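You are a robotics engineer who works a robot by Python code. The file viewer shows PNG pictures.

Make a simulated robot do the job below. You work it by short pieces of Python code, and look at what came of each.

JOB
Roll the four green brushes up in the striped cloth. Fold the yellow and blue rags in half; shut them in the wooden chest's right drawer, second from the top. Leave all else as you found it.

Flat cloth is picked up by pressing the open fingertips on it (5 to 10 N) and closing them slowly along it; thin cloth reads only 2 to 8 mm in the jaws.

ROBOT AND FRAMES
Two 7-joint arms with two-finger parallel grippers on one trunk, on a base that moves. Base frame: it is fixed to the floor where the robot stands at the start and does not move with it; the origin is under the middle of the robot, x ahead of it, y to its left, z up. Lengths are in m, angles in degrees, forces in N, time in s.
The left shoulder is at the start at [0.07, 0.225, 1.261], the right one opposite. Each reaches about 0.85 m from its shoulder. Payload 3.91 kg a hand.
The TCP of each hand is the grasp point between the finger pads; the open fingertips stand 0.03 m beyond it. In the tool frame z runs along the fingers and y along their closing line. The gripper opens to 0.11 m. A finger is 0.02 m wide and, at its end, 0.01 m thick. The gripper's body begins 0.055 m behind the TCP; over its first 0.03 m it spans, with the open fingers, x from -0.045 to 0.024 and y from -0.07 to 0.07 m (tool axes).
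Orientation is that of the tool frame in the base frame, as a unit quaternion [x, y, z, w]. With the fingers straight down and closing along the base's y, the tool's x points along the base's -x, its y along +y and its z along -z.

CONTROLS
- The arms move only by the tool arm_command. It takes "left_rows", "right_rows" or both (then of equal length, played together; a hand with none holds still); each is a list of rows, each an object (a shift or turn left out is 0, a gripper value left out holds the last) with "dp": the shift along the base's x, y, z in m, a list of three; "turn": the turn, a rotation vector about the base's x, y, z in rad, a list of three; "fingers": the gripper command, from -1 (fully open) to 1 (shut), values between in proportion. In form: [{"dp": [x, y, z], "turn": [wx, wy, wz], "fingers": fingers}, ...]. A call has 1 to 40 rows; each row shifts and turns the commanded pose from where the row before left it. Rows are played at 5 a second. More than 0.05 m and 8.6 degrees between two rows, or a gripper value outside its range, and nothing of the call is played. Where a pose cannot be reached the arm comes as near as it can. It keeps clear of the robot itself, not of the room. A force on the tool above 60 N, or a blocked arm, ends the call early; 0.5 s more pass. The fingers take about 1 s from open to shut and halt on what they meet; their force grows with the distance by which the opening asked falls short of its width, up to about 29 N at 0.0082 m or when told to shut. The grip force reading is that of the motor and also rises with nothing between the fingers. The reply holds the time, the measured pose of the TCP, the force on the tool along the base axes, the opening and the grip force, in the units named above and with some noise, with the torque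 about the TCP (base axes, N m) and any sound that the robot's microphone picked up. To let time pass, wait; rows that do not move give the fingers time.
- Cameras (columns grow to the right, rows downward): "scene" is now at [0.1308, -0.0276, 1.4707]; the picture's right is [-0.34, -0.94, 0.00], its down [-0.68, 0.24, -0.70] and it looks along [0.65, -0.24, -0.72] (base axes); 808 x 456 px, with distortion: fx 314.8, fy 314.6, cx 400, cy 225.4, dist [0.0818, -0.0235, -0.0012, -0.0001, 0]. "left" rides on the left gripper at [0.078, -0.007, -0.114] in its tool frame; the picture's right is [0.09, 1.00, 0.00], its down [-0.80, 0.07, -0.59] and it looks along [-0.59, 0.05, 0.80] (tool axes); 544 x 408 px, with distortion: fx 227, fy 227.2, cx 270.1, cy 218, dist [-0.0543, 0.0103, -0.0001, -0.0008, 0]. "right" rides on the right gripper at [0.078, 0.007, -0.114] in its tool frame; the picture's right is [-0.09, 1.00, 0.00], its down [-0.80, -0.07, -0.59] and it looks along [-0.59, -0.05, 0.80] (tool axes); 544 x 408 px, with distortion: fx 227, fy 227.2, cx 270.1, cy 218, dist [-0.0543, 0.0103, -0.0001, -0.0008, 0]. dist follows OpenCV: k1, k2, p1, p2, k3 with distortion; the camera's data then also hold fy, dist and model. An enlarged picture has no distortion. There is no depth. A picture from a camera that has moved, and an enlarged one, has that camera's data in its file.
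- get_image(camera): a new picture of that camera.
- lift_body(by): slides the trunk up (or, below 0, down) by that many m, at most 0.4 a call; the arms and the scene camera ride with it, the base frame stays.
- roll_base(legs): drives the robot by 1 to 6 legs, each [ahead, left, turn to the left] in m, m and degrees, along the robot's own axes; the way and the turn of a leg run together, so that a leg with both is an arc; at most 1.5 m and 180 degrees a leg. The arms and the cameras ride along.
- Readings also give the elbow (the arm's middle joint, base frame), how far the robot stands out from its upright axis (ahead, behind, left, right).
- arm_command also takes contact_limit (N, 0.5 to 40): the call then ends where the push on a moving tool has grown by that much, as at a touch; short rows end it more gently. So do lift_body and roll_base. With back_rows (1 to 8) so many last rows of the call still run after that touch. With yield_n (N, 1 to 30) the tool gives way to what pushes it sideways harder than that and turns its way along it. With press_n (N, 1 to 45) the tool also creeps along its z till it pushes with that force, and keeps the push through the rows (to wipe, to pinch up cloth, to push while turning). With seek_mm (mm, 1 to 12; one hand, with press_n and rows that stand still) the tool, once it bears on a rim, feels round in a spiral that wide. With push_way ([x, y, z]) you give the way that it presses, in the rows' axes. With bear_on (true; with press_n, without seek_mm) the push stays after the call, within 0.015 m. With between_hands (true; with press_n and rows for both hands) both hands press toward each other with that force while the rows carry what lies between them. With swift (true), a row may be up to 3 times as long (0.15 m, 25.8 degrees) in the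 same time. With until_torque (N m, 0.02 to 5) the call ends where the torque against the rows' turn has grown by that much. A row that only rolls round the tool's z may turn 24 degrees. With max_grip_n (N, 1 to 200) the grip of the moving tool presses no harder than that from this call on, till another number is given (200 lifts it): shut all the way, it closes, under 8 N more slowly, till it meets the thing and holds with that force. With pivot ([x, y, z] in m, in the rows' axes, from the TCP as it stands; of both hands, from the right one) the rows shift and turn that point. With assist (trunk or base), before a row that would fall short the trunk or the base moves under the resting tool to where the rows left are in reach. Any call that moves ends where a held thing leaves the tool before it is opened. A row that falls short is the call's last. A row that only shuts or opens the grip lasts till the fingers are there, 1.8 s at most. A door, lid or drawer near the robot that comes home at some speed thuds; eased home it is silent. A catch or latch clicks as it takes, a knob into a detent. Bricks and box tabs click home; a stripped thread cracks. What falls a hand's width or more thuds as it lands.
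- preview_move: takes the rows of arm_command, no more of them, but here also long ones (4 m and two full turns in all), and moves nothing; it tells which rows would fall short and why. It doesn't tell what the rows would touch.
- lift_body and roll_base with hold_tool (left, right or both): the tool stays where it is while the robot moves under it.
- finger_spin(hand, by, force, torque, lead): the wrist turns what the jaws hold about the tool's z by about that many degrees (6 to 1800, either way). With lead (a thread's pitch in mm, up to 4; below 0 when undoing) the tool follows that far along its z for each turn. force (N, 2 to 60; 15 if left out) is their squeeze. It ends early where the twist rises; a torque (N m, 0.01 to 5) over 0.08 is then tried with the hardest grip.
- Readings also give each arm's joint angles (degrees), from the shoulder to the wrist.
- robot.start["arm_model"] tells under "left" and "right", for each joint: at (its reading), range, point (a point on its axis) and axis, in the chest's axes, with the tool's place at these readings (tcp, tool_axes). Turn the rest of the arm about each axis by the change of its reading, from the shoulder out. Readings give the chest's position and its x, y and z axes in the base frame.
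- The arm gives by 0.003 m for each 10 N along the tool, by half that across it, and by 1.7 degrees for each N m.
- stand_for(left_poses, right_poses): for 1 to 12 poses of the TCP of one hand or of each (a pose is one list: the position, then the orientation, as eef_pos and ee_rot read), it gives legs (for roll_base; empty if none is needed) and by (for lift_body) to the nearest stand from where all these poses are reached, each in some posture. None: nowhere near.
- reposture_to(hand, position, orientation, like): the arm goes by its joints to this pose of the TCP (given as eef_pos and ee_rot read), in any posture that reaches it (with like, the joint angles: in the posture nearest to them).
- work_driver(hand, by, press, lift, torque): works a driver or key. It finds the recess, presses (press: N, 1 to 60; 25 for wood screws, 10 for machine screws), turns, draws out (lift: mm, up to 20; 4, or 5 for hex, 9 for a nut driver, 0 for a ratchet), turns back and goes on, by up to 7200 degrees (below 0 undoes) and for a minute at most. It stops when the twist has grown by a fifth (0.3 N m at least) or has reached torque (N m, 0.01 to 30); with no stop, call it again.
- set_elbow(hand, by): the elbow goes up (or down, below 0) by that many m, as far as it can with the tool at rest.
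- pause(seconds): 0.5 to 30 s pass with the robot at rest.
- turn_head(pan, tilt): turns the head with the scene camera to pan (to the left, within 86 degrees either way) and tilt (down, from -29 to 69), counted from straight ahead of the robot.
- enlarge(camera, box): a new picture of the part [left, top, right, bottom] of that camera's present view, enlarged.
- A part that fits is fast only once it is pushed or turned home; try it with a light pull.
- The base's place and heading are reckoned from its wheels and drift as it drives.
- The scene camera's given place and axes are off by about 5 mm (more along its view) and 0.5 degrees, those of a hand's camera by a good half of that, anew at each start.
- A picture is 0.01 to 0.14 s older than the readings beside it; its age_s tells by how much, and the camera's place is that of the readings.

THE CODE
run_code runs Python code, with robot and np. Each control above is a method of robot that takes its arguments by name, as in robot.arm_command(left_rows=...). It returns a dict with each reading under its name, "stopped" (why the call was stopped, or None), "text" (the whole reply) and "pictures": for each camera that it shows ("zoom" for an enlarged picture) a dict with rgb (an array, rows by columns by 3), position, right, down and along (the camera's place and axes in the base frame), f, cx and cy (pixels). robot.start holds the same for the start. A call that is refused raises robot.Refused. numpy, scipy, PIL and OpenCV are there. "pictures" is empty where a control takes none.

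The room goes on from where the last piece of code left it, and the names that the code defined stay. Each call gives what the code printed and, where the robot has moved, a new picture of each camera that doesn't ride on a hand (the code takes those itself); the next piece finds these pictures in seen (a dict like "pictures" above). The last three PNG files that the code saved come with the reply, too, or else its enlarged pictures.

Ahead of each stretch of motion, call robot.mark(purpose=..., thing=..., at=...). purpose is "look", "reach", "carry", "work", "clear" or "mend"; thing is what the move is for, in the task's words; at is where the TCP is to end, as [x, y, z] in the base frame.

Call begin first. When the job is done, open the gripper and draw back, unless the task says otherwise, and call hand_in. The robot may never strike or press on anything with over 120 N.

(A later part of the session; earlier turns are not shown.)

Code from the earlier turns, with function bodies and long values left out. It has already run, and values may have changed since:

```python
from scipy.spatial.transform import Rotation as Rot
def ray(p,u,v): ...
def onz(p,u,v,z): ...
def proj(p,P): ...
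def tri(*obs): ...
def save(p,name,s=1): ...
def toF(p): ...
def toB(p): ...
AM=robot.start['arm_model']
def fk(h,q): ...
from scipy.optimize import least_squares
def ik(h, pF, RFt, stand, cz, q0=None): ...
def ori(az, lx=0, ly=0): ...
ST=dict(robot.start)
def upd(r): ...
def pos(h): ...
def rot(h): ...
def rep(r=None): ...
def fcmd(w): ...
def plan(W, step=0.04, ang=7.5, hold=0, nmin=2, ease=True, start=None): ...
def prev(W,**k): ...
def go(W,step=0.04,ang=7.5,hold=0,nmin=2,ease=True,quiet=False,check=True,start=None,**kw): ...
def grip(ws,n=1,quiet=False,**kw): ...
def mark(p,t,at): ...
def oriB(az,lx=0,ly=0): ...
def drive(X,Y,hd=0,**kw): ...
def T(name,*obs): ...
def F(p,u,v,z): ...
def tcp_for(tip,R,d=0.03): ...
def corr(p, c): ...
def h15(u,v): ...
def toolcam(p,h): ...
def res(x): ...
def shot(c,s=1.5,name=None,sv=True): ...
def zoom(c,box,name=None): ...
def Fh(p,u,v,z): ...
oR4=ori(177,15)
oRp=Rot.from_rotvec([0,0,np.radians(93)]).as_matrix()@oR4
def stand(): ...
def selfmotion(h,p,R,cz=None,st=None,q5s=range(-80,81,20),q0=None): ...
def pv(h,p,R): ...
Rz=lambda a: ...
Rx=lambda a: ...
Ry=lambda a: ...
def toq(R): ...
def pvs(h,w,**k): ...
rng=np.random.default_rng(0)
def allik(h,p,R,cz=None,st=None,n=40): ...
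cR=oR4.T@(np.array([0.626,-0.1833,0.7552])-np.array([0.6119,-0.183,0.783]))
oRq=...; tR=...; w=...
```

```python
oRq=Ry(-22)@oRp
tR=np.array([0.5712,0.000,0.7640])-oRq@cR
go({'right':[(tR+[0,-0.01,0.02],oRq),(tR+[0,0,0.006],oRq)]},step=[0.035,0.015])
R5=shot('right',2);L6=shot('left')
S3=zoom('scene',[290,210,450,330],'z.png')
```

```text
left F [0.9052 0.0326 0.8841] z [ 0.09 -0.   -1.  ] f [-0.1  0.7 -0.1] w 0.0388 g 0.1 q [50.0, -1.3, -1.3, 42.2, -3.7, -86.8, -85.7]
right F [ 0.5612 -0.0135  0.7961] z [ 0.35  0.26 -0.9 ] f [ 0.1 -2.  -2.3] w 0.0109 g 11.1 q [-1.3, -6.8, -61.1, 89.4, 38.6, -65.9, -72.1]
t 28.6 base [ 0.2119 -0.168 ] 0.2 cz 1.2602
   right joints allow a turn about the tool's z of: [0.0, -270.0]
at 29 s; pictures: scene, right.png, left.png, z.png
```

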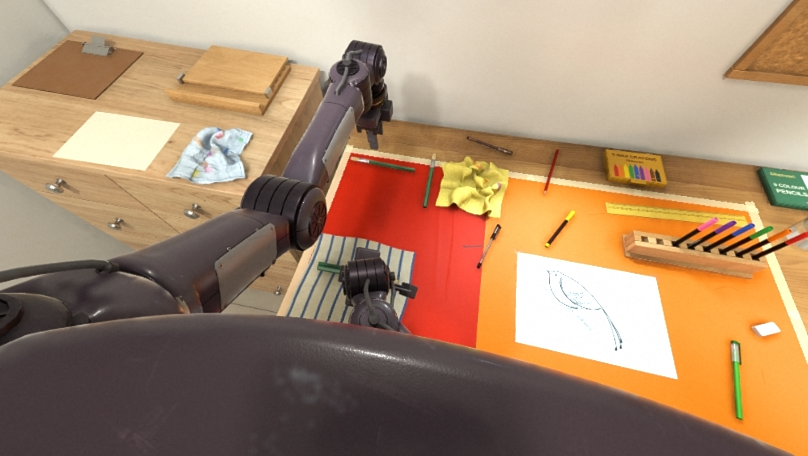

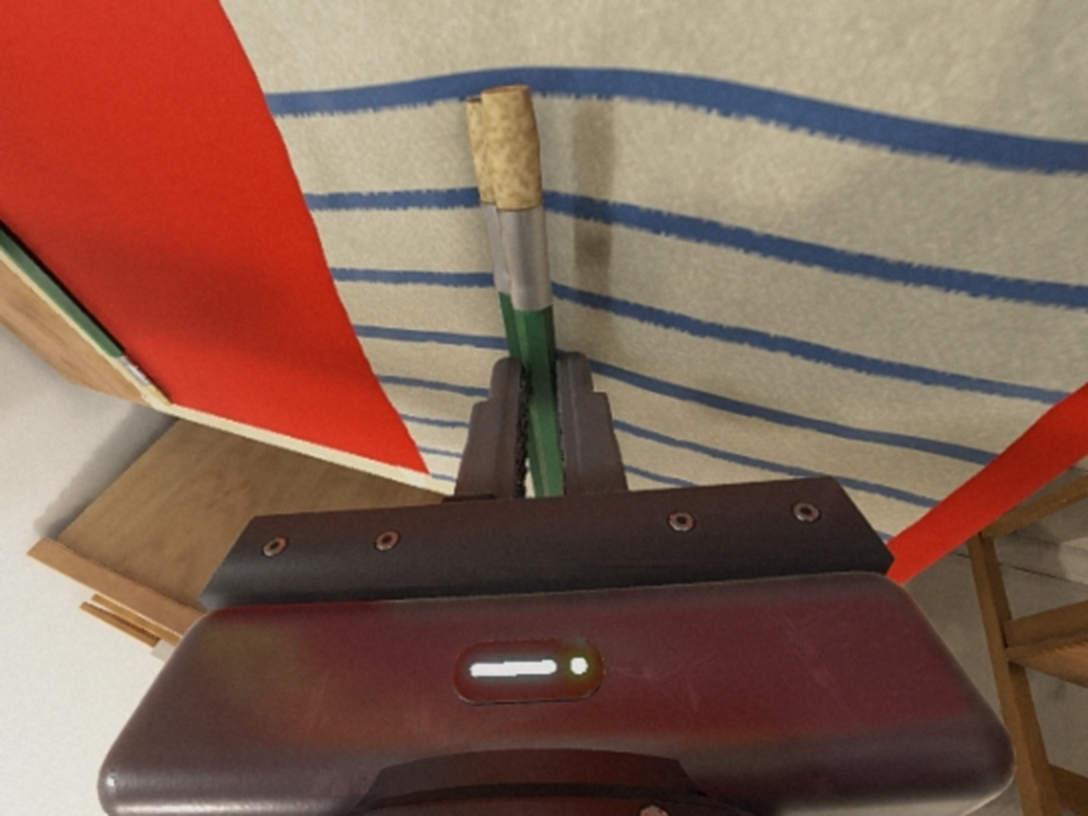

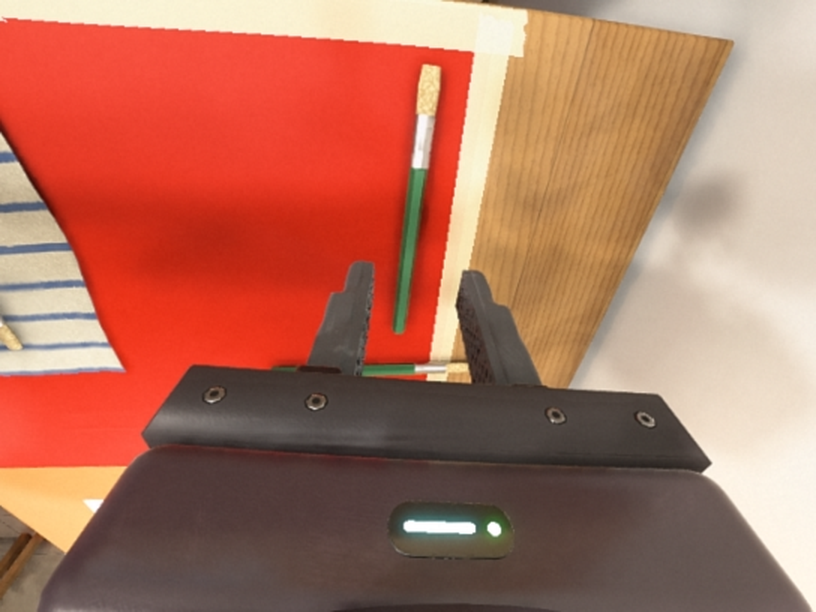

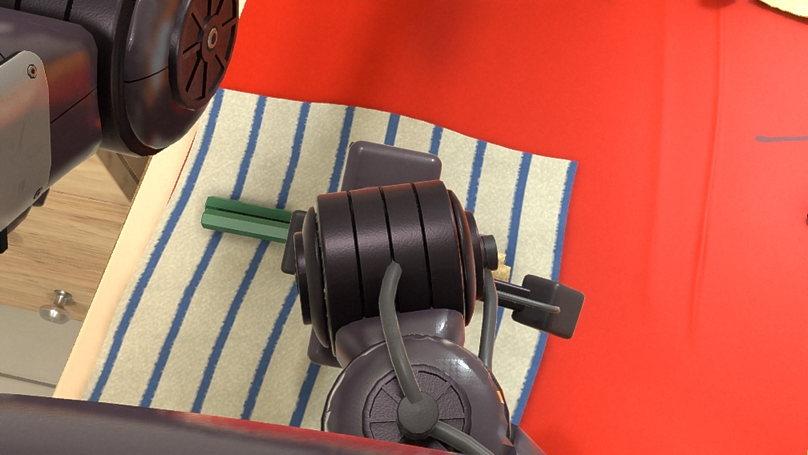

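```python
def F2(p,u,v,z,s=2): return toF(onz(p,(u+0.5)/s-0.5,(v+0.5)/s-0.5,z))
print(F2(R5,481,205,0.7575),F2(R5,499,295,0.7575),F2(R5,510,355,0.7575))
print('held',F2(R5,526,310,0.775),F2(R5,506,90,0.772))
print(F(S3,208,199,0.7625),F(S3,290,212,0.7625),F(S3,203,218,0.775))
print('b1',Fh(L6,431,66,0.757),Fh(L6,399,332,0.757),'b2',Fh(L6,470,368,0.757),Fh(L6,272,368,0.757))
r=go({'right':[(tR,oRq)]},step=0.003,ease=False,contact_limit=5)
R5=zoom('right',[200,20,340,230],'right.png')
```

```text
[ 0.5896 -0.062   0.7575] [ 0.589  -0.0309  0.7575] [ 0.5889 -0.0034  0.7575]
held [ 0.5712 -0.0398  0.775 ] [ 0.5704 -0.0945  0.772 ]
[0.5861 0.0969 0.7625] [0.5886 0.0446 0.7625] [0.5692 0.0911 0.775 ]
b1 [0.9195 0.1177 0.757 ] [ 0.9132 -0.0713  0.757 ] b2 [ 0.9857 -0.1153  0.757 ] [ 0.7986 -0.114   0.757 ]
left F [0.9052 0.0328 0.8837] z [ 0.09 -0.   -1.  ] f [-0.1  0.9 -0.2] w 0.0388 g 0.1 q [50.0, -1.3, -1.3, 42.1, -3.7, -86.8, -85.7]
right F [ 0.561  -0.0144  0.7892] z [ 0.35  0.26 -0.9 ] f [ 1.9 -1.  -2.1] w 0.0109 g 11.3 q [-2.4, -6.9, -60.1, 88.7, 37.4, -64.1, -71.5]
t 29.7 base [ 0.2119 -0.168 ] 0.2 cz 1.2602
   right joints allow a turn about the tool's z of: [0.0, -270.0]
at 30 s; pictures: scene, right.png
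```

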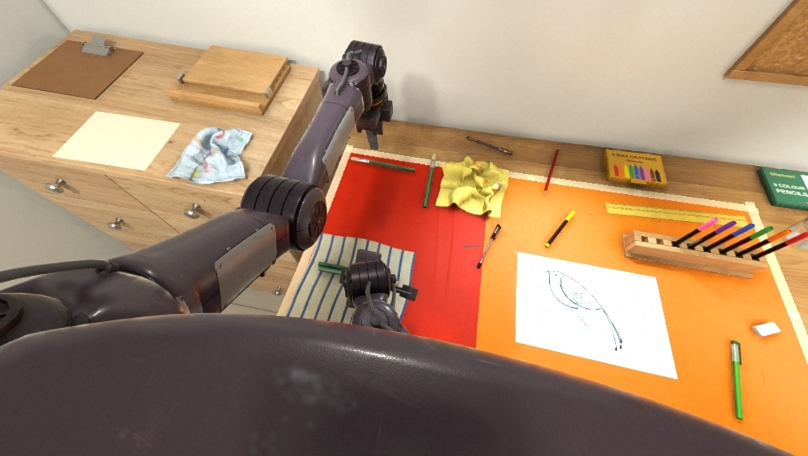

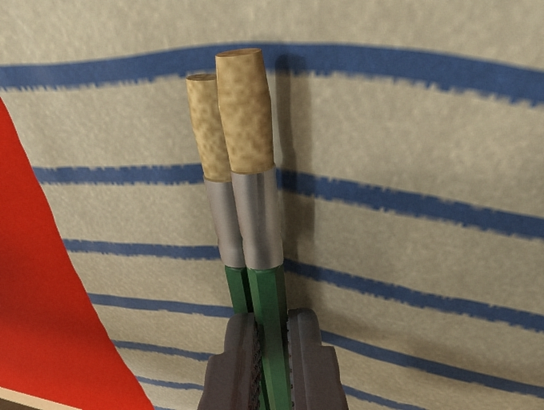

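```python
grip({'right':0.02},quiet=True)
R5=zoom('right',[200,20,340,230],'right.png')
dz=0.09
oL1=ori(88.2,4)
tL=tcp_for([0.9163,0.021,0.751],oL1)
print('L b1',pvs('left',[(tL+[0,0,dz],oL1)]))
for lean in (15,25,35):
    o=ori(180.4,lean);t=tcp_for([0.885,-0.1153,0.753],o)
    print('R b2',lean,pvs('right',[(pos('right')+[-0.01,-0.01,0.03],oRq),([0.66,-0.12,0.85],ori(225,20)),(t+[0,0,dz+0.02],o),(t+[0,0,dz],o)]))
    print('L b2',lean,pvs('left',[(t+[0,0,dz+0.02],o),(t+[0,0,dz],o)]))
```

```text
L b1 ok
R b2 15 ok
L b2 15 ok
R b2 25 ok
L b2 25 ok
R b2 35 ok
L b2 35 ok
at 30 s; pictures: scene, right.png
```

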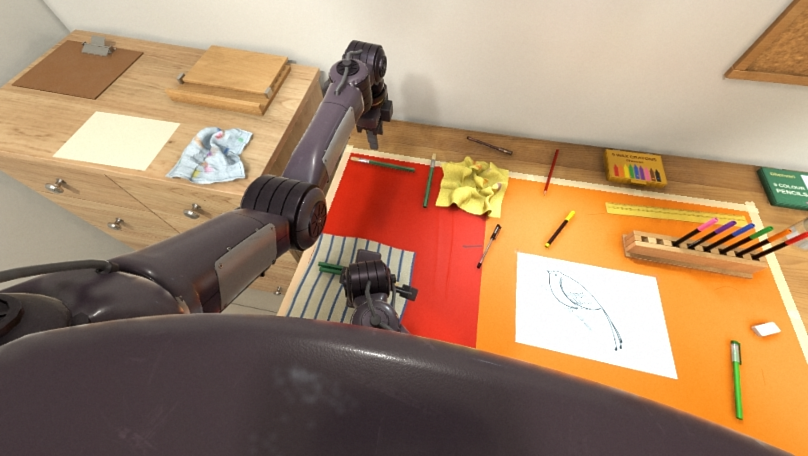

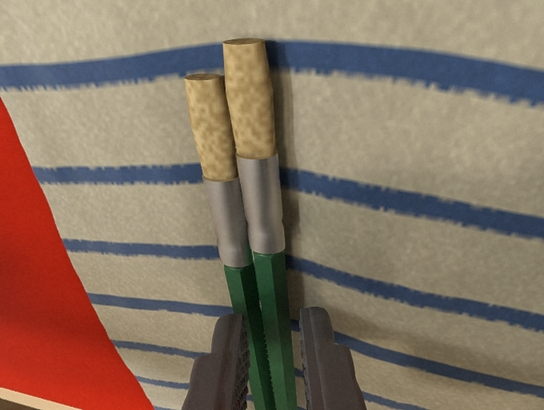

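```python
oR2=ori(180.4,15);tR2=tcp_for([0.878,-0.1153,0.7535],oR2)
tL1=tcp_for([0.9163,0.021,0.7513],oL1)
mark('reach','green brushes',tR2)
p=pos('right')
W={'right':[(p+[-0.009,-0.008,0.03],oRq,0.024),([0.67,-0.12,0.865],ori(225,20),0.03),([0.80,-0.12,0.895],ori(190,17)),(tR2+[0,0,dz+0.02],oR2,0.03)],
   'left':[(None,),(None,),(None,),(tL1+[0,0,dz+0.02],oL1,0.03)]}
go(W,step=[0.02,0.045,0.045,0.035])
r=upd(robot.lift_body(by=-dz));rep(r)
L7=shot('left');R7=shot('right');S4=zoom('scene',[290,210,450,330],'z.png')
```

```text
left F [0.9151 0.0206 0.8912] z [ 0.07 -0.   -1.  ] f [0.4 0.  0.6] w 0.029 g 0.0 q [54.2, -2.2, -2.0, 36.3, -3.6, -86.2, -85.7]
right F [ 0.8698 -0.115   0.8929] z [ 0.26  0.   -0.97] f [ 0.4 -0.9 -1.7] w 0.0301 g 0.0 q [48.7, -15.8, -26.5, 43.0, -13.3, -79.1, 43.0]
t 37.1 base [ 0.2118 -0.168 ] 0.2 cz 1.2599
   left joints allow a turn about the tool's z of: [120.0, -300.0] | right joints allow a turn about the tool's z of: [0.0, -260.0]
left F [0.9146 0.0207 0.802 ] z [ 0.07 -0.   -1.  ] f [-0.1 -0.4 -0.1] w 0.029 g 0.0 q [54.3, -2.8, -2.1, 36.3, 1.1, -86.3, -89.9]
right F [ 0.8698 -0.1154  0.8035] z [ 0.26  0.   -0.97] f [ 1.  -1.8 -3.5] w 0.0301 g 0.1 q [49.1, -15.6, -26.5, 42.6, -14.6, -78.9, 44.2]
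t 38.8 base [ 0.2119 -0.168 ] 0.2 cz 1.17
at 39 s; pictures: scene, left.png, right.png, z.png
```

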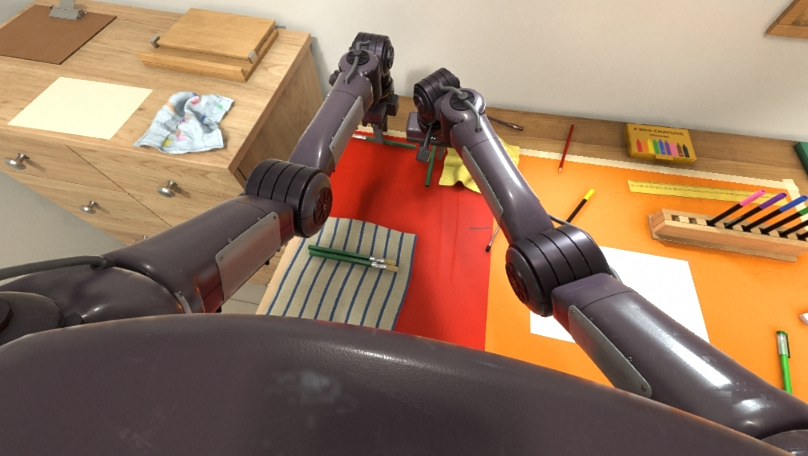

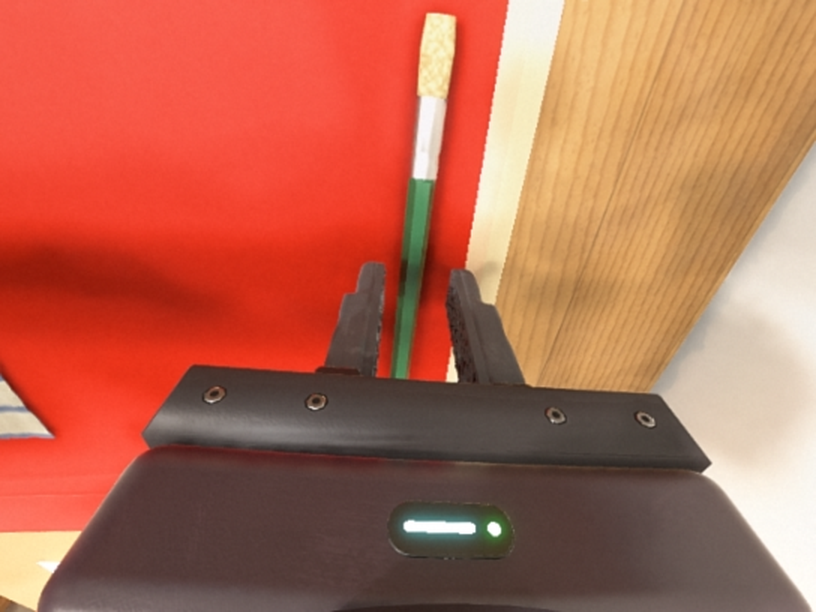

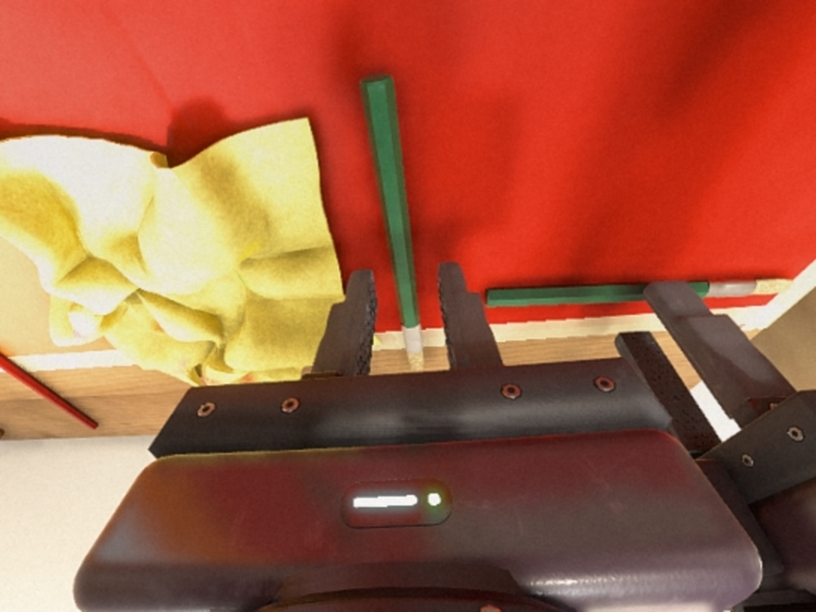

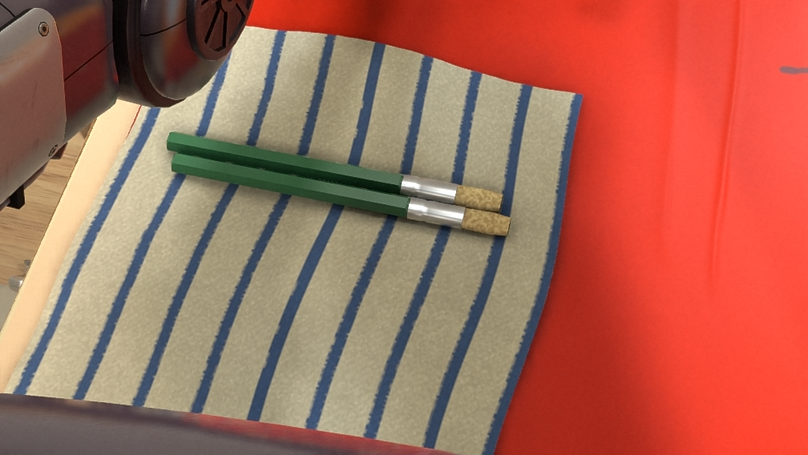

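```python
print('b1',Fh(L7,441,14,0.756),Fh(L7,421,180,0.757),Fh(L7,400,378,0.757))
print('b2',Fh(R7,376,80,0.758),Fh(R7,411,328,0.757),Fh(R7,416,368,0.755))
print('pair',F(S4,171,138,0.762),F(S4,402,180,0.762),F(S4,176,159,0.762),F(S4,408,202,0.762))
tL1=tcp_for([0.9145,0.021,0.7513],oL1);tR2=tcp_for([0.878,-0.1158,0.7535],oR2)
go({'left':[(tL1+[0,0,0.006],oL1,0.026),(tL1,oL1)],'right':[(tR2+[0,0,0.006],oR2,0.026),(tR2,oR2)]},step=[0.012,0.004])
grip({'left':0,'right':0},max_grip_n=10)
L8=shot('left');R8=shot('right')
pk={h:(pos(h),rot(h)) for h in ('left','right')}
```

```text
b1 [0.9199 0.1183 0.756 ] [0.9172 0.0629 0.757 ] [ 0.9136 -0.0564  0.757 ]
b2 [ 0.797  -0.1189  0.758 ] [ 0.9349 -0.1169  0.757 ] [ 0.9877 -0.1167  0.755 ]
pair [0.5845 0.0962 0.762 ] [ 0.587  -0.0353  0.762 ] [0.5729 0.089  0.762 ] [ 0.5752 -0.0417  0.762 ]
left F [0.9125 0.0203 0.7818] z [ 0.07  0.01 -1.  ] f [ 0.7 -1.1  2.7] w 0.0259 g 0.4 q [54.7, -2.8, -2.5, 32.2, 1.2, -83.0, -89.1]
right F [ 0.8702 -0.1156  0.7822] z [ 0.26  0.   -0.97] f [-1.6 -1.1 -0.2] w 0.0269 g 0.2 q [49.8, -16.0, -27.4, 38.0, -13.4, -75.1, 43.7]
t 40.1 base [ 0.2118 -0.168 ] 0.2 cz 1.1701
   left joints allow a turn about the tool's z of: [120.0, -290.0] | right joints allow a turn about the tool's z of: [0.0, -250.0]
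left F [0.9128 0.0204 0.7813] z [ 0.07 -0.   -1.  ] f [-0.6  0.   1.5] w 0.0109 g 12.7 q [54.4, -2.8, -2.2, 32.8, 1.0, -83.0, -89.2]
right F [ 0.8702 -0.1163  0.7822] z [ 0.26 -0.   -0.97] f [-0.  -1.6  1. ] w 0.0109 g 13.1 q [49.7, -15.9, -27.4, 38.2, -13.4, -75.4, 43.7]
t 42.1 base [ 0.2119 -0.168 ] 0.2 cz 1.1701
   left joints allow a turn about the tool's z of: [120.0, -290.0] | right joints allow a turn about the tool's z of: [0.0, -250.0]
at 42 s; pictures: scene, left.png, right.png
```

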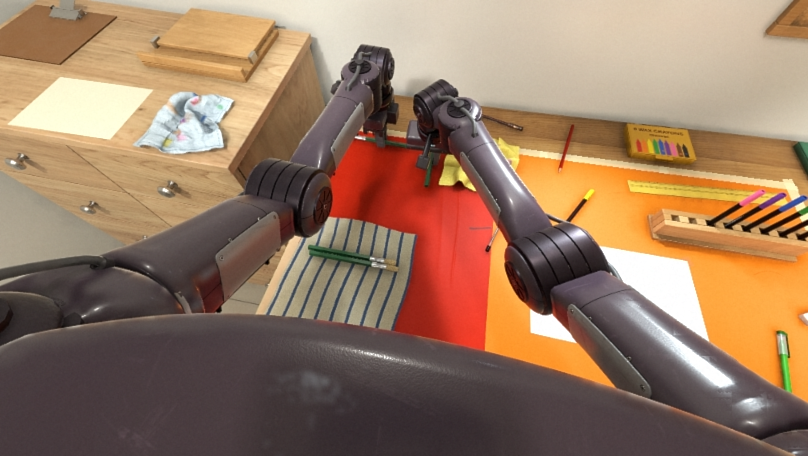

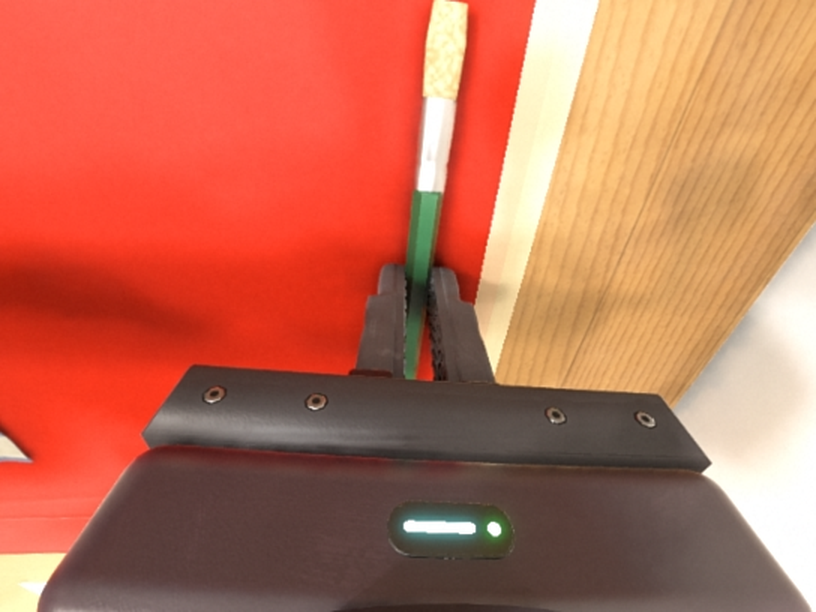

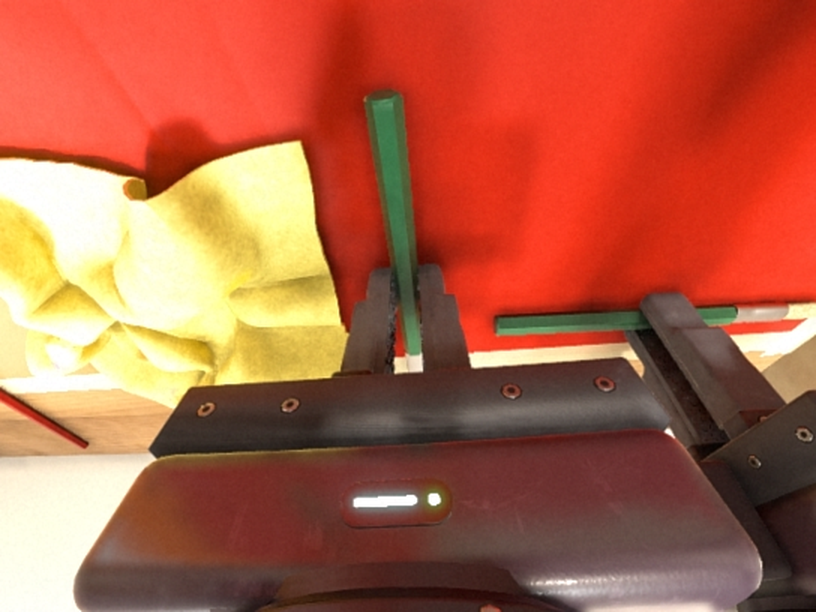

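```python
cL=pk['left'][1].T@(np.array([0.9148,0.0235,0.7552])-pk['left'][0])
cR=pk['right'][1].T@(np.array([0.8925,-0.1162,0.7552])-pk['right'][0])
oLp=Rz(1.8)@oL1
tL=np.array([0.5855,0.003,0.768])-oLp@cL
mark('carry','green brush',tL)
r=upd(robot.lift_body(by=0.09))
oRp=Rz(89.6)@oR2
W={'left':[([0.78,0.02,0.865],oLp),([0.63,0.005,0.835],oLp),(tL+[0,0,0.010],oLp)],
   'right':[([0.76,-0.19,0.868],Rz(25)@oR2),([0.62,-0.23,0.855],Rz(65)@oR2),([0.57,-0.225,0.845],Ry(-8)@oRp)]}
go(W,step=[0.04,0.045,0.02])
L9=shot('left',2);R9=shot('right')
```

```text
left F [ 0.5814 -0.0008  0.8058] z [ 0.07  0.01 -1.  ] f [0.6 0.9 0.5] w 0.0109 g 12.3 q [-16.4, 5.3, -12.4, 114.9, 2.8, -93.9, -79.4]
right F [ 0.5691 -0.2254  0.8458] z [ 0.14  0.26 -0.96] f [ 0.9 -0.3 -2.9] w 0.0109 g 13.2 q [50.9, 41.4, -80.7, 115.9, -66.0, -34.6, 58.8]
t 48.5 base [ 0.2119 -0.168 ] 0.2 cz 1.2601
   left joints allow a turn about the tool's z of: [130.0, -70.0] | right joints allow a turn about the tool's z of: [120.0, -260.0]
at 49 s; pictures: scene, left.png, right.png
```

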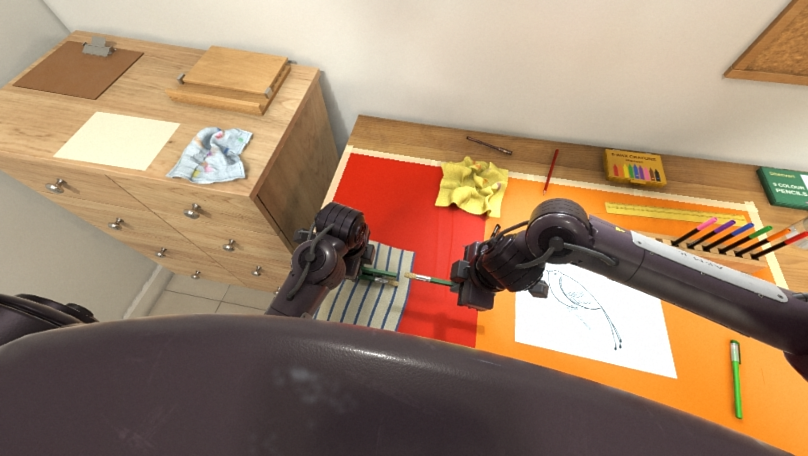

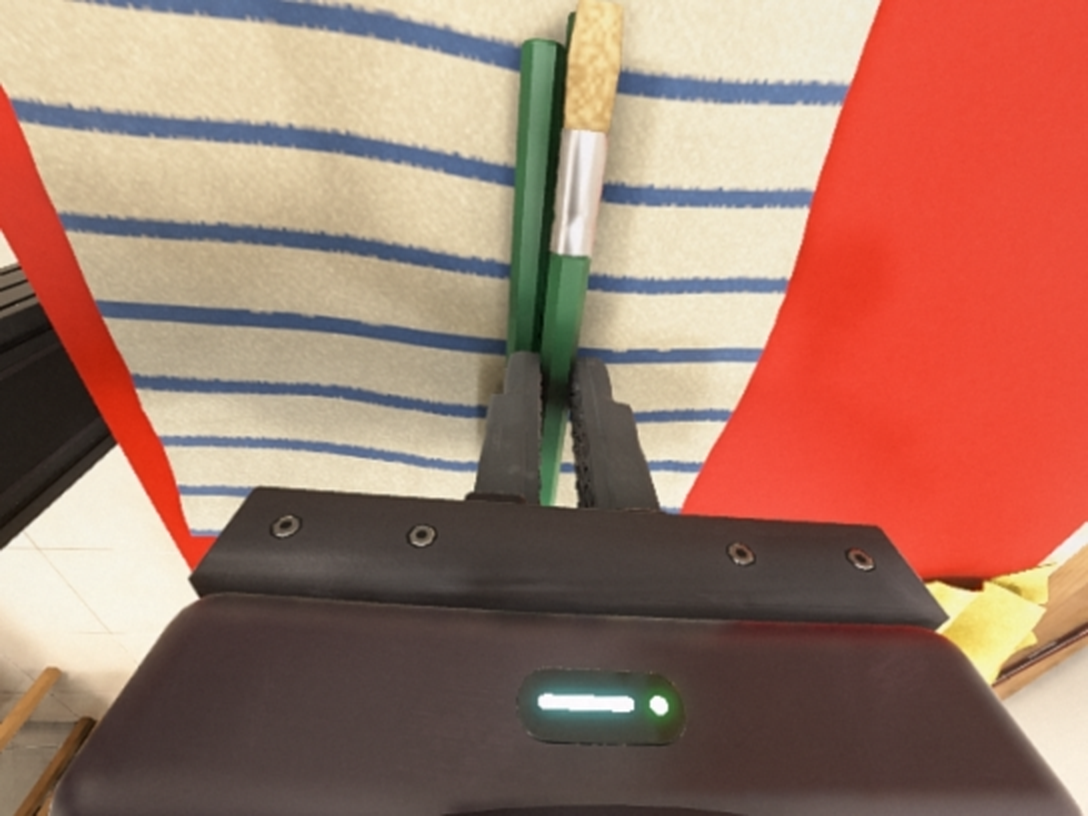

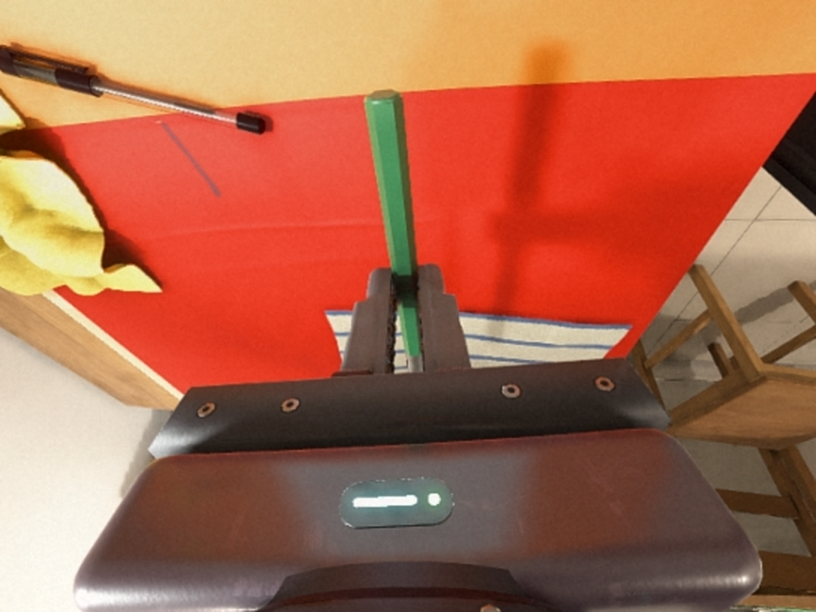

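```python
print('2nd',F2(L9,543,45,0.7625),F2(L9,524,330,0.7625),'near vertex',F2(L9,521,50,0.7572),F2(L9,508,335,0.7572))
print('1st near vertex',F2(L9,567,25,0.7572))
print('held',F2(L9,569,258,0.784),F2(L9,586,132,0.783),pos('left')+rot('left')@cL)
print(tri((L9,543/2,44/2),(S4,176,159)))
Zl=zoom('left',[230,0,330,200],'left.png')
```

```text
2nd [0.5715 0.0904 0.7625] [0.5722 0.0106 0.7625] near vertex [0.566  0.0892 0.7572] [0.5668 0.006  0.7572]
1st near vertex [0.5778 0.0958 0.7572]
held [0.5819 0.0421 0.784 ] [0.5825 0.0725 0.783 ] [0.5833 0.0025 0.7797]
(array([ 0.5729, -0.0864,  0.7618]), [0.001, 0.001])
at 49 s; pictures: left.png
```

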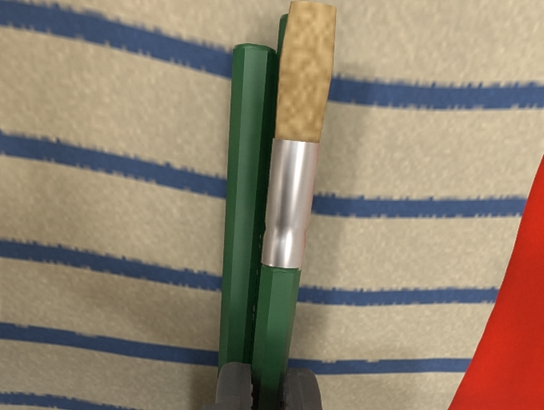

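```python
tL=np.array([0.5852,0.003,0.7678])-oLp@cL
go({'left':[(tL+[0,0,0.004],oLp),(tL,oLp)]},step=[0.006,0.003],hold=1)
print(pos('left')+rot('left')@cL)
Zl=zoom('left',[230,0,330,200],'left0.png')
grip({'left':0.02},quiet=True)
Zl=zoom('left',[230,0,330,200],'left.png')
```

```text
left F [0.5833 0.0004 0.794 ] z [ 0.08  0.   -1.  ] f [ 0.2  0.8 -0.7] w 0.0109 g 13.0 q [-16.8, 4.7, -11.7, 113.2, 2.5, -91.4, -80.0]
right F [ 0.569  -0.2254  0.8458] z [ 0.14  0.26 -0.96] f [ 1.1 -0.4 -2.8] w 0.0109 g 13.4 q [50.9, 41.4, -80.7, 115.9, -66.0, -34.6, 58.8]
t 50.4 base [ 0.2119 -0.168 ] 0.2 cz 1.2601
   left joints allow a turn about the tool's z of: [140.0, -300.0]
[0.5854 0.0035 0.7679]
at 51 s; pictures: scene, left0.png, left.png
```

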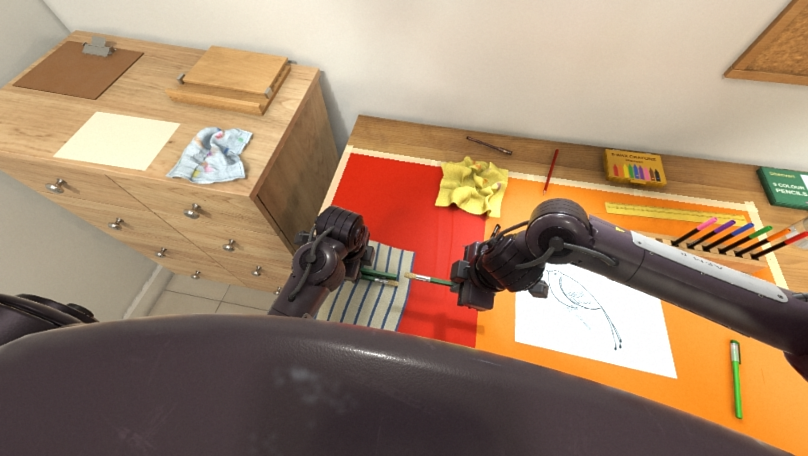

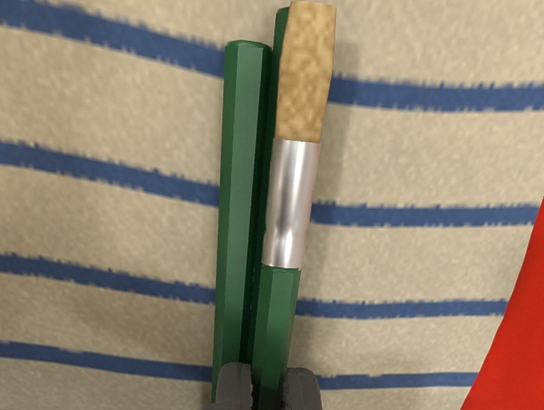

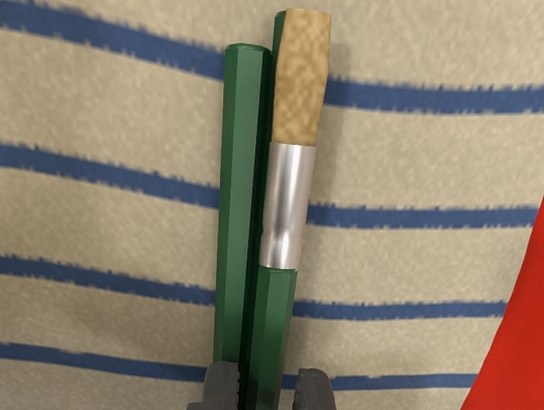

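```python
oRq=Ry(-6)@oRp
tR=np.array([0.5722,0.003,0.7678+0.009])-oRq@cR
mark('carry','green brush',tR)
p=pos('left')
go({'left':[(p+[-0.002,0.002,0.025],oLp,0.026),([0.585,0.14,0.835],ori(90,4),0.04)],'right':[([0.569,-0.222,0.845],),([0.568,-0.15,0.84],oRq)]},step=[0.02,0.04])
go({'right':[(tR+[0,-0.02,0.018],oRq),(tR+[0,0,0.005],oRq)]},step=[0.04,0.012])
L10=shot('left',2);Zr=zoom('right',[200,20,340,230],'right.png');Zl=zoom('left',[190,120,350,260],'zl.png')
```

```text
left F [0.5845 0.1396 0.835 ] z [ 0.07  0.   -1.  ] f [ 0.9 -0.1  0.1] w 0.0388 g 0.1 q [-13.6, -5.2, 16.4, 117.5, -0.5, -99.2, -106.8]
right F [ 0.5682 -0.1496  0.8395] z [ 0.1   0.26 -0.96] f [-0.1  1.1 -1.4] w 0.0109 g 12.9 q [51.9, 25.8, -81.7, 106.1, -70.6, -36.3, 65.3]
t 53.1 base [ 0.2118 -0.168 ] 0.2 cz 1.2595
   left joints allow a turn about the tool's z of: [50.0, -80.0] | right joints allow a turn about the tool's z of: [110.0, -270.0]
left F [0.5848 0.1402 0.8345] z [ 0.07  0.   -1.  ] f [-0.4 -0.5  0.3] w 0.0388 g 0.0 q [-13.6, -5.2, 16.3, 117.4, -0.5, -99.1, -106.7]
right F [ 0.5696 -0.0197  0.8086] z [ 0.1   0.26 -0.96] f [ 2.   0.3 -0.8] w 0.0109 g 13.0 q [51.9, 1.4, -86.3, 81.6, -65.2, -38.8, 63.7]
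t 55.2 base [ 0.2118 -0.168 ] 0.2 cz 1.2598
   right joints allow a turn about the tool's z of: [170.0, -220.0]
at 55 s; pictures: scene, left.png, right.png, zl.png
```

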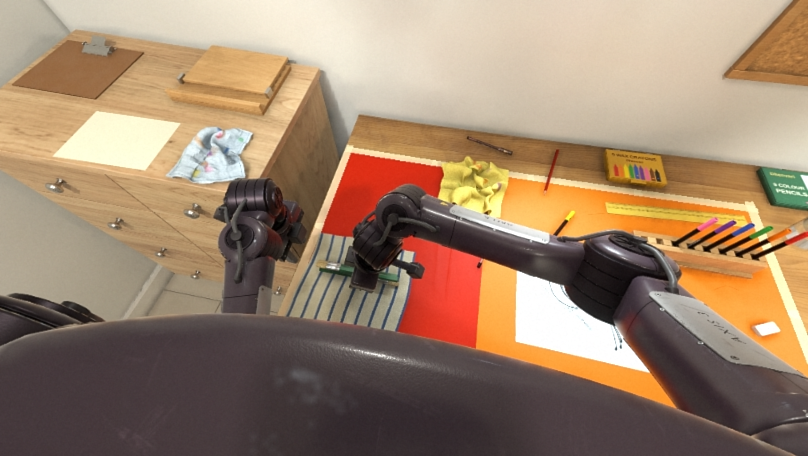

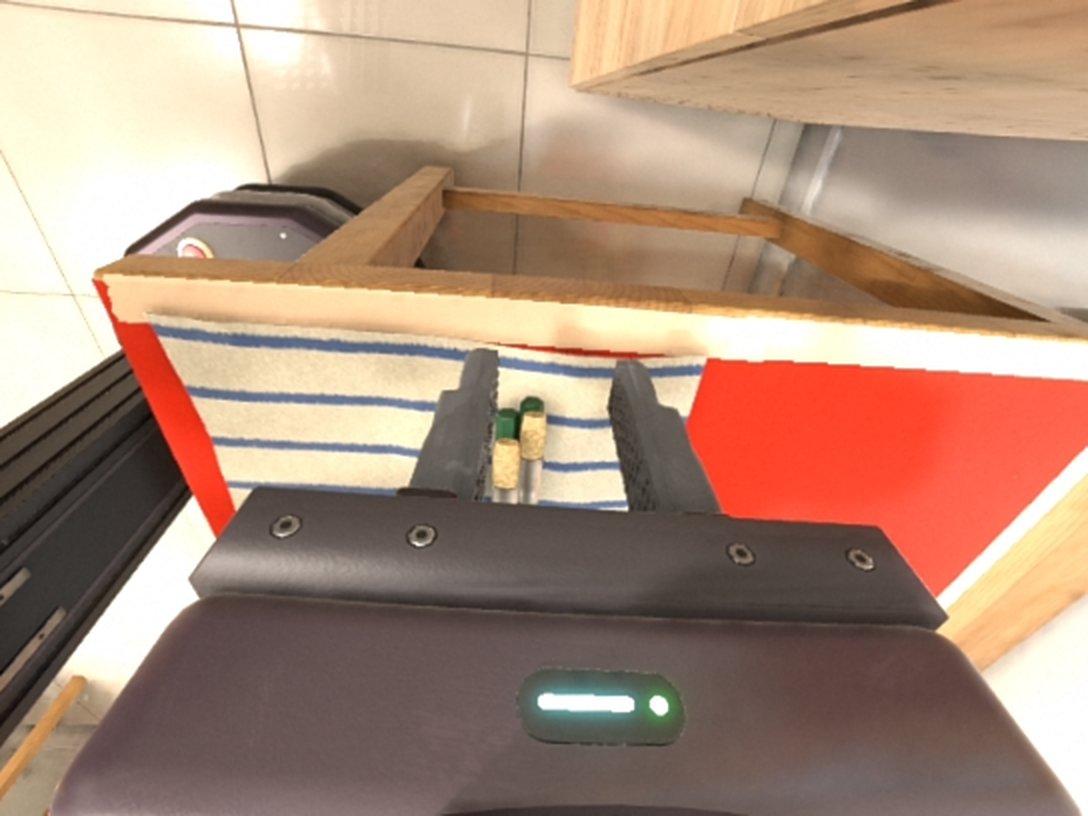

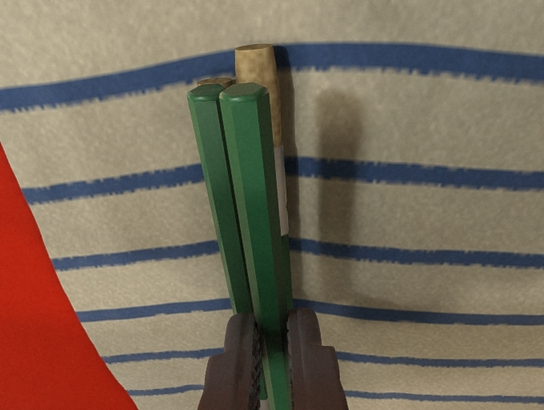

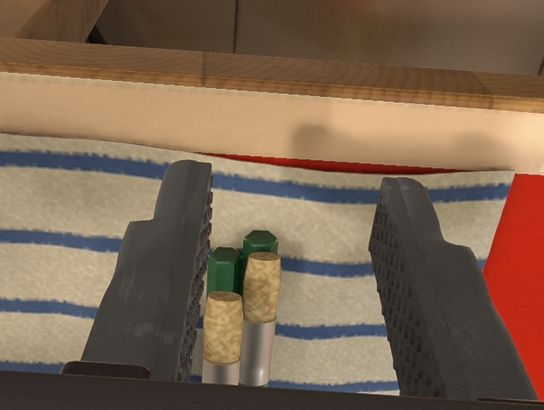

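```python
print('L: 2nd',F(Zl,225,254,0.7572),'1st',F(Zl,260,238,0.7572),'3rd tip',F(Zl,264,257,0.7676),'held tip',F(Zl,225,297,0.782))
print('R: 2nd tip',F(Zr,255,48,0.7572),'1st tip',F(Zr,216,81,0.7572),'3rd butt',F(Zr,207,93,0.7676),'held butt',F(Zr,244,92,0.782))
print('R: 2nd near edge',F(Zr,289,236,0.7572),F(Zr,292,300,0.7572),'3rd far edge',F(Zr,189,97,0.7676),F(Zr,232,310,0.7676),'held edges',F(Zr,220,97,0.782),F(Zr,269,95,0.782),F(Zr,253,310,0.782),F(Zr,287,310,0.782))
print(pos('right')+rot('right')@cR)
```

```text
L: 2nd [0.573  0.0933 0.7572] 1st [0.5844 0.1003 0.7572] 3rd tip [0.5852 0.0997 0.7676] held tip [0.5729 0.0939 0.782 ]
R: 2nd tip [ 0.5714 -0.0953  0.7572] 1st tip [ 0.5834 -0.0887  0.7572] 3rd butt [ 0.5841 -0.089   0.7676] held butt [ 0.5718 -0.0929  0.782 ]
R: 2nd near edge [ 0.5657 -0.0389  0.7572] [ 0.5662 -0.0086  0.7572] 3rd far edge [ 0.5892 -0.0885  0.7676] [ 0.5901 -0.0128  0.7676] held edges [ 0.5777 -0.0923  0.782 ] [ 0.566  -0.0919  0.782 ] [ 0.5783 -0.0253  0.782 ] [ 0.566 -0.025  0.782]
[0.5723 0.0027 0.7818]
at 55 s; pictures: none, as the robot has not moved
```

```python
go({'right':[(pos('right')+[0,0,-0.0052],oRq)]},step=0.003,ease=False,hold=1)
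grip({'right':0.02},quiet=True)
Zr=zoom('right',[200,20,340,230],'right.png');Zl=zoom('left',[190,120,350,260],'zl.png')
```

```text
left F [0.5849 0.1403 0.8344] z [ 0.07  0.   -1.  ] f [-0.1 -0.3  0.2] w 0.0388 g 0.1 q [-13.6, -5.2, 16.3, 117.4, -0.5, -99.1, -106.7]
right F [ 0.5698 -0.0195  0.8043] z [ 0.1   0.26 -0.96] f [ 0.1 -0.5 -1.1] w 0.0109 g 13.2 q [51.7, 1.4, -86.7, 81.0, -64.3, -38.7, 63.0]
t 55.9 base [ 0.2119 -0.168 ] 0.2 cz 1.2598
   right joints allow a turn about the tool's z of: [180.0, -220.0]
at 57 s; pictures: scene, right.png, zl.png
```

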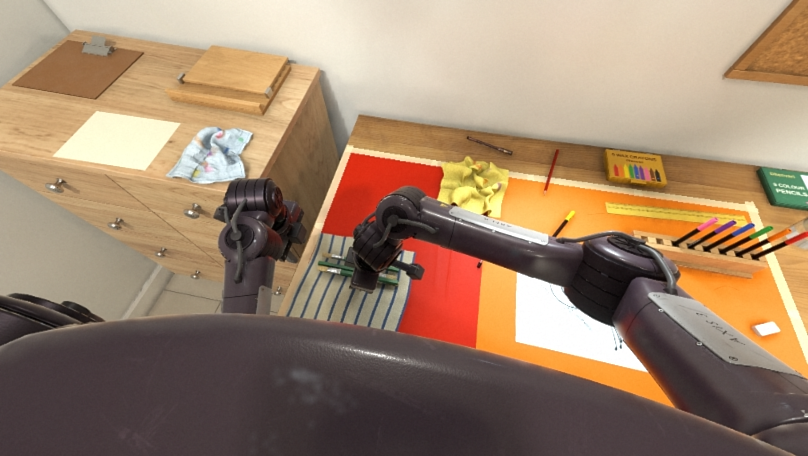

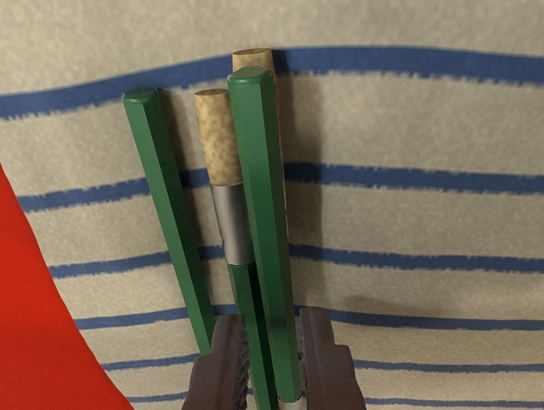

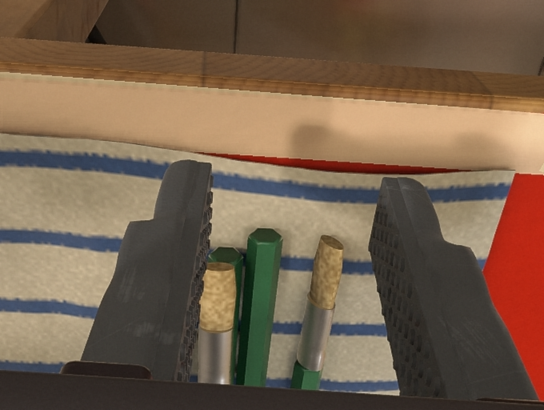

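```python
print('3rd',F(Zl,331,240,0.7572),F(Zl,305,378,0.7572),F(Zr,141,96,0.7572),F(Zr,205,335,0.7572))
print('4th',F(Zr,251,76,0.7676),F(Zl,218,267,0.7676),'1st',F(Zl,265,236,0.7572))
oLf=ori(90);oRf=ori(270)
for h,o,y in (('left',oLf,0.065),('right',oRf,-0.06)):
    up=(pos(h)+[0,0,0.025],)
    print(h,'far pinch',pvs(h,[up,([0.66,y,0.82],o),([0.66,y,0.78],o)]))
    print(h,'fold',pvs(h,[up,([0.66,y,0.80],o),([0.60,y,0.84],Ry(-25)@o),([0.545,y,0.80],Ry(-50)@o)]))
    print(h,'near pinch',pvs(h,[up,([0.5,y,0.82],o),([0.42,y,0.78],o)]))
    print(h,'over',pvs(h,[up,([0.42,y,0.78],o),([0.52,y,0.89],o),([0.68,y,0.80],Ry(25)@o)]))
```

```text
3rd [0.6084 0.1008 0.7572] [0.6075 0.036  0.7572] [ 0.6042 -0.0882  0.7572] [0.6072 0.0067 0.7572]
4th [ 0.5707 -0.0933  0.7676] [0.5706 0.095  0.7676] 1st [0.586  0.1012 0.7572]
left far pinch ok
left fold ok
left near pinch ok
left over would fall short: row 13, 14, 15, 16 (row 13: joint 6 at its end (1 is at the shoulder); short by 0.005 m and 1.0 degrees; another posture of the arm reaches the last pose; with assist the robot looks for a pla
right far pinch ok
right fold ok
right near pinch ok
right over  would fall short: row 16, 17 (row 16: the arm would meet the robot's body; short by 0.038 m and 4.0 degrees; no clear posture reaches the last pose from here; it does with the base 0.1 m ahead and 0.0 to the l
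at 57 s; pictures: scene
```

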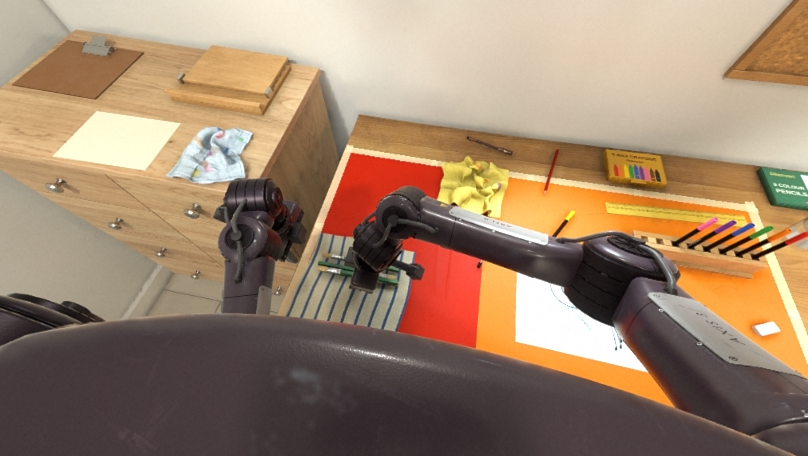

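```python
mark('reach','striped cloth',[0.652,-0.062,0.781])
p=pos('right')
W={'right':[(p+[-0.001,-0.005,0.02],oRq,0.022),([0.62,-0.055,0.822],oRf,0.028),([0.650,-0.062,0.802],oRf,0.028)],
   'left':[([0.595,0.135,0.835],),([0.635,0.095,0.825],oLf,0.028),([0.654,0.068,0.802],oLf,0.028)]}
go(W,step=[0.015,0.03,0.02])
L11=shot('left',2);R11=shot('right',2)
```

```text
left F [0.6546 0.0674 0.8023] z [ 0. -0. -1.] f [ 1.  -0.8  0.6] w 0.0297 g 0.0 q [-1.8, 0.2, 1.3, 100.4, 1.5, -98.5, -92.8]
right F [ 0.6501 -0.0621  0.8012] z [-0.  0. -1.] f [-0.1 -3.7 -2.8] w 0.0269 g 0.0 q [66.0, -9.9, -95.2, 54.8, -74.8, -18.7, 63.0]
t 59.6 base [ 0.2119 -0.168 ] 0.2 cz 1.2601
   left joints allow a turn about the tool's z of: [120.0, -70.0] | right joints allow a turn about the tool's z of: [130.0, -190.0]
at 60 s; pictures: scene, left.png, right.png
```

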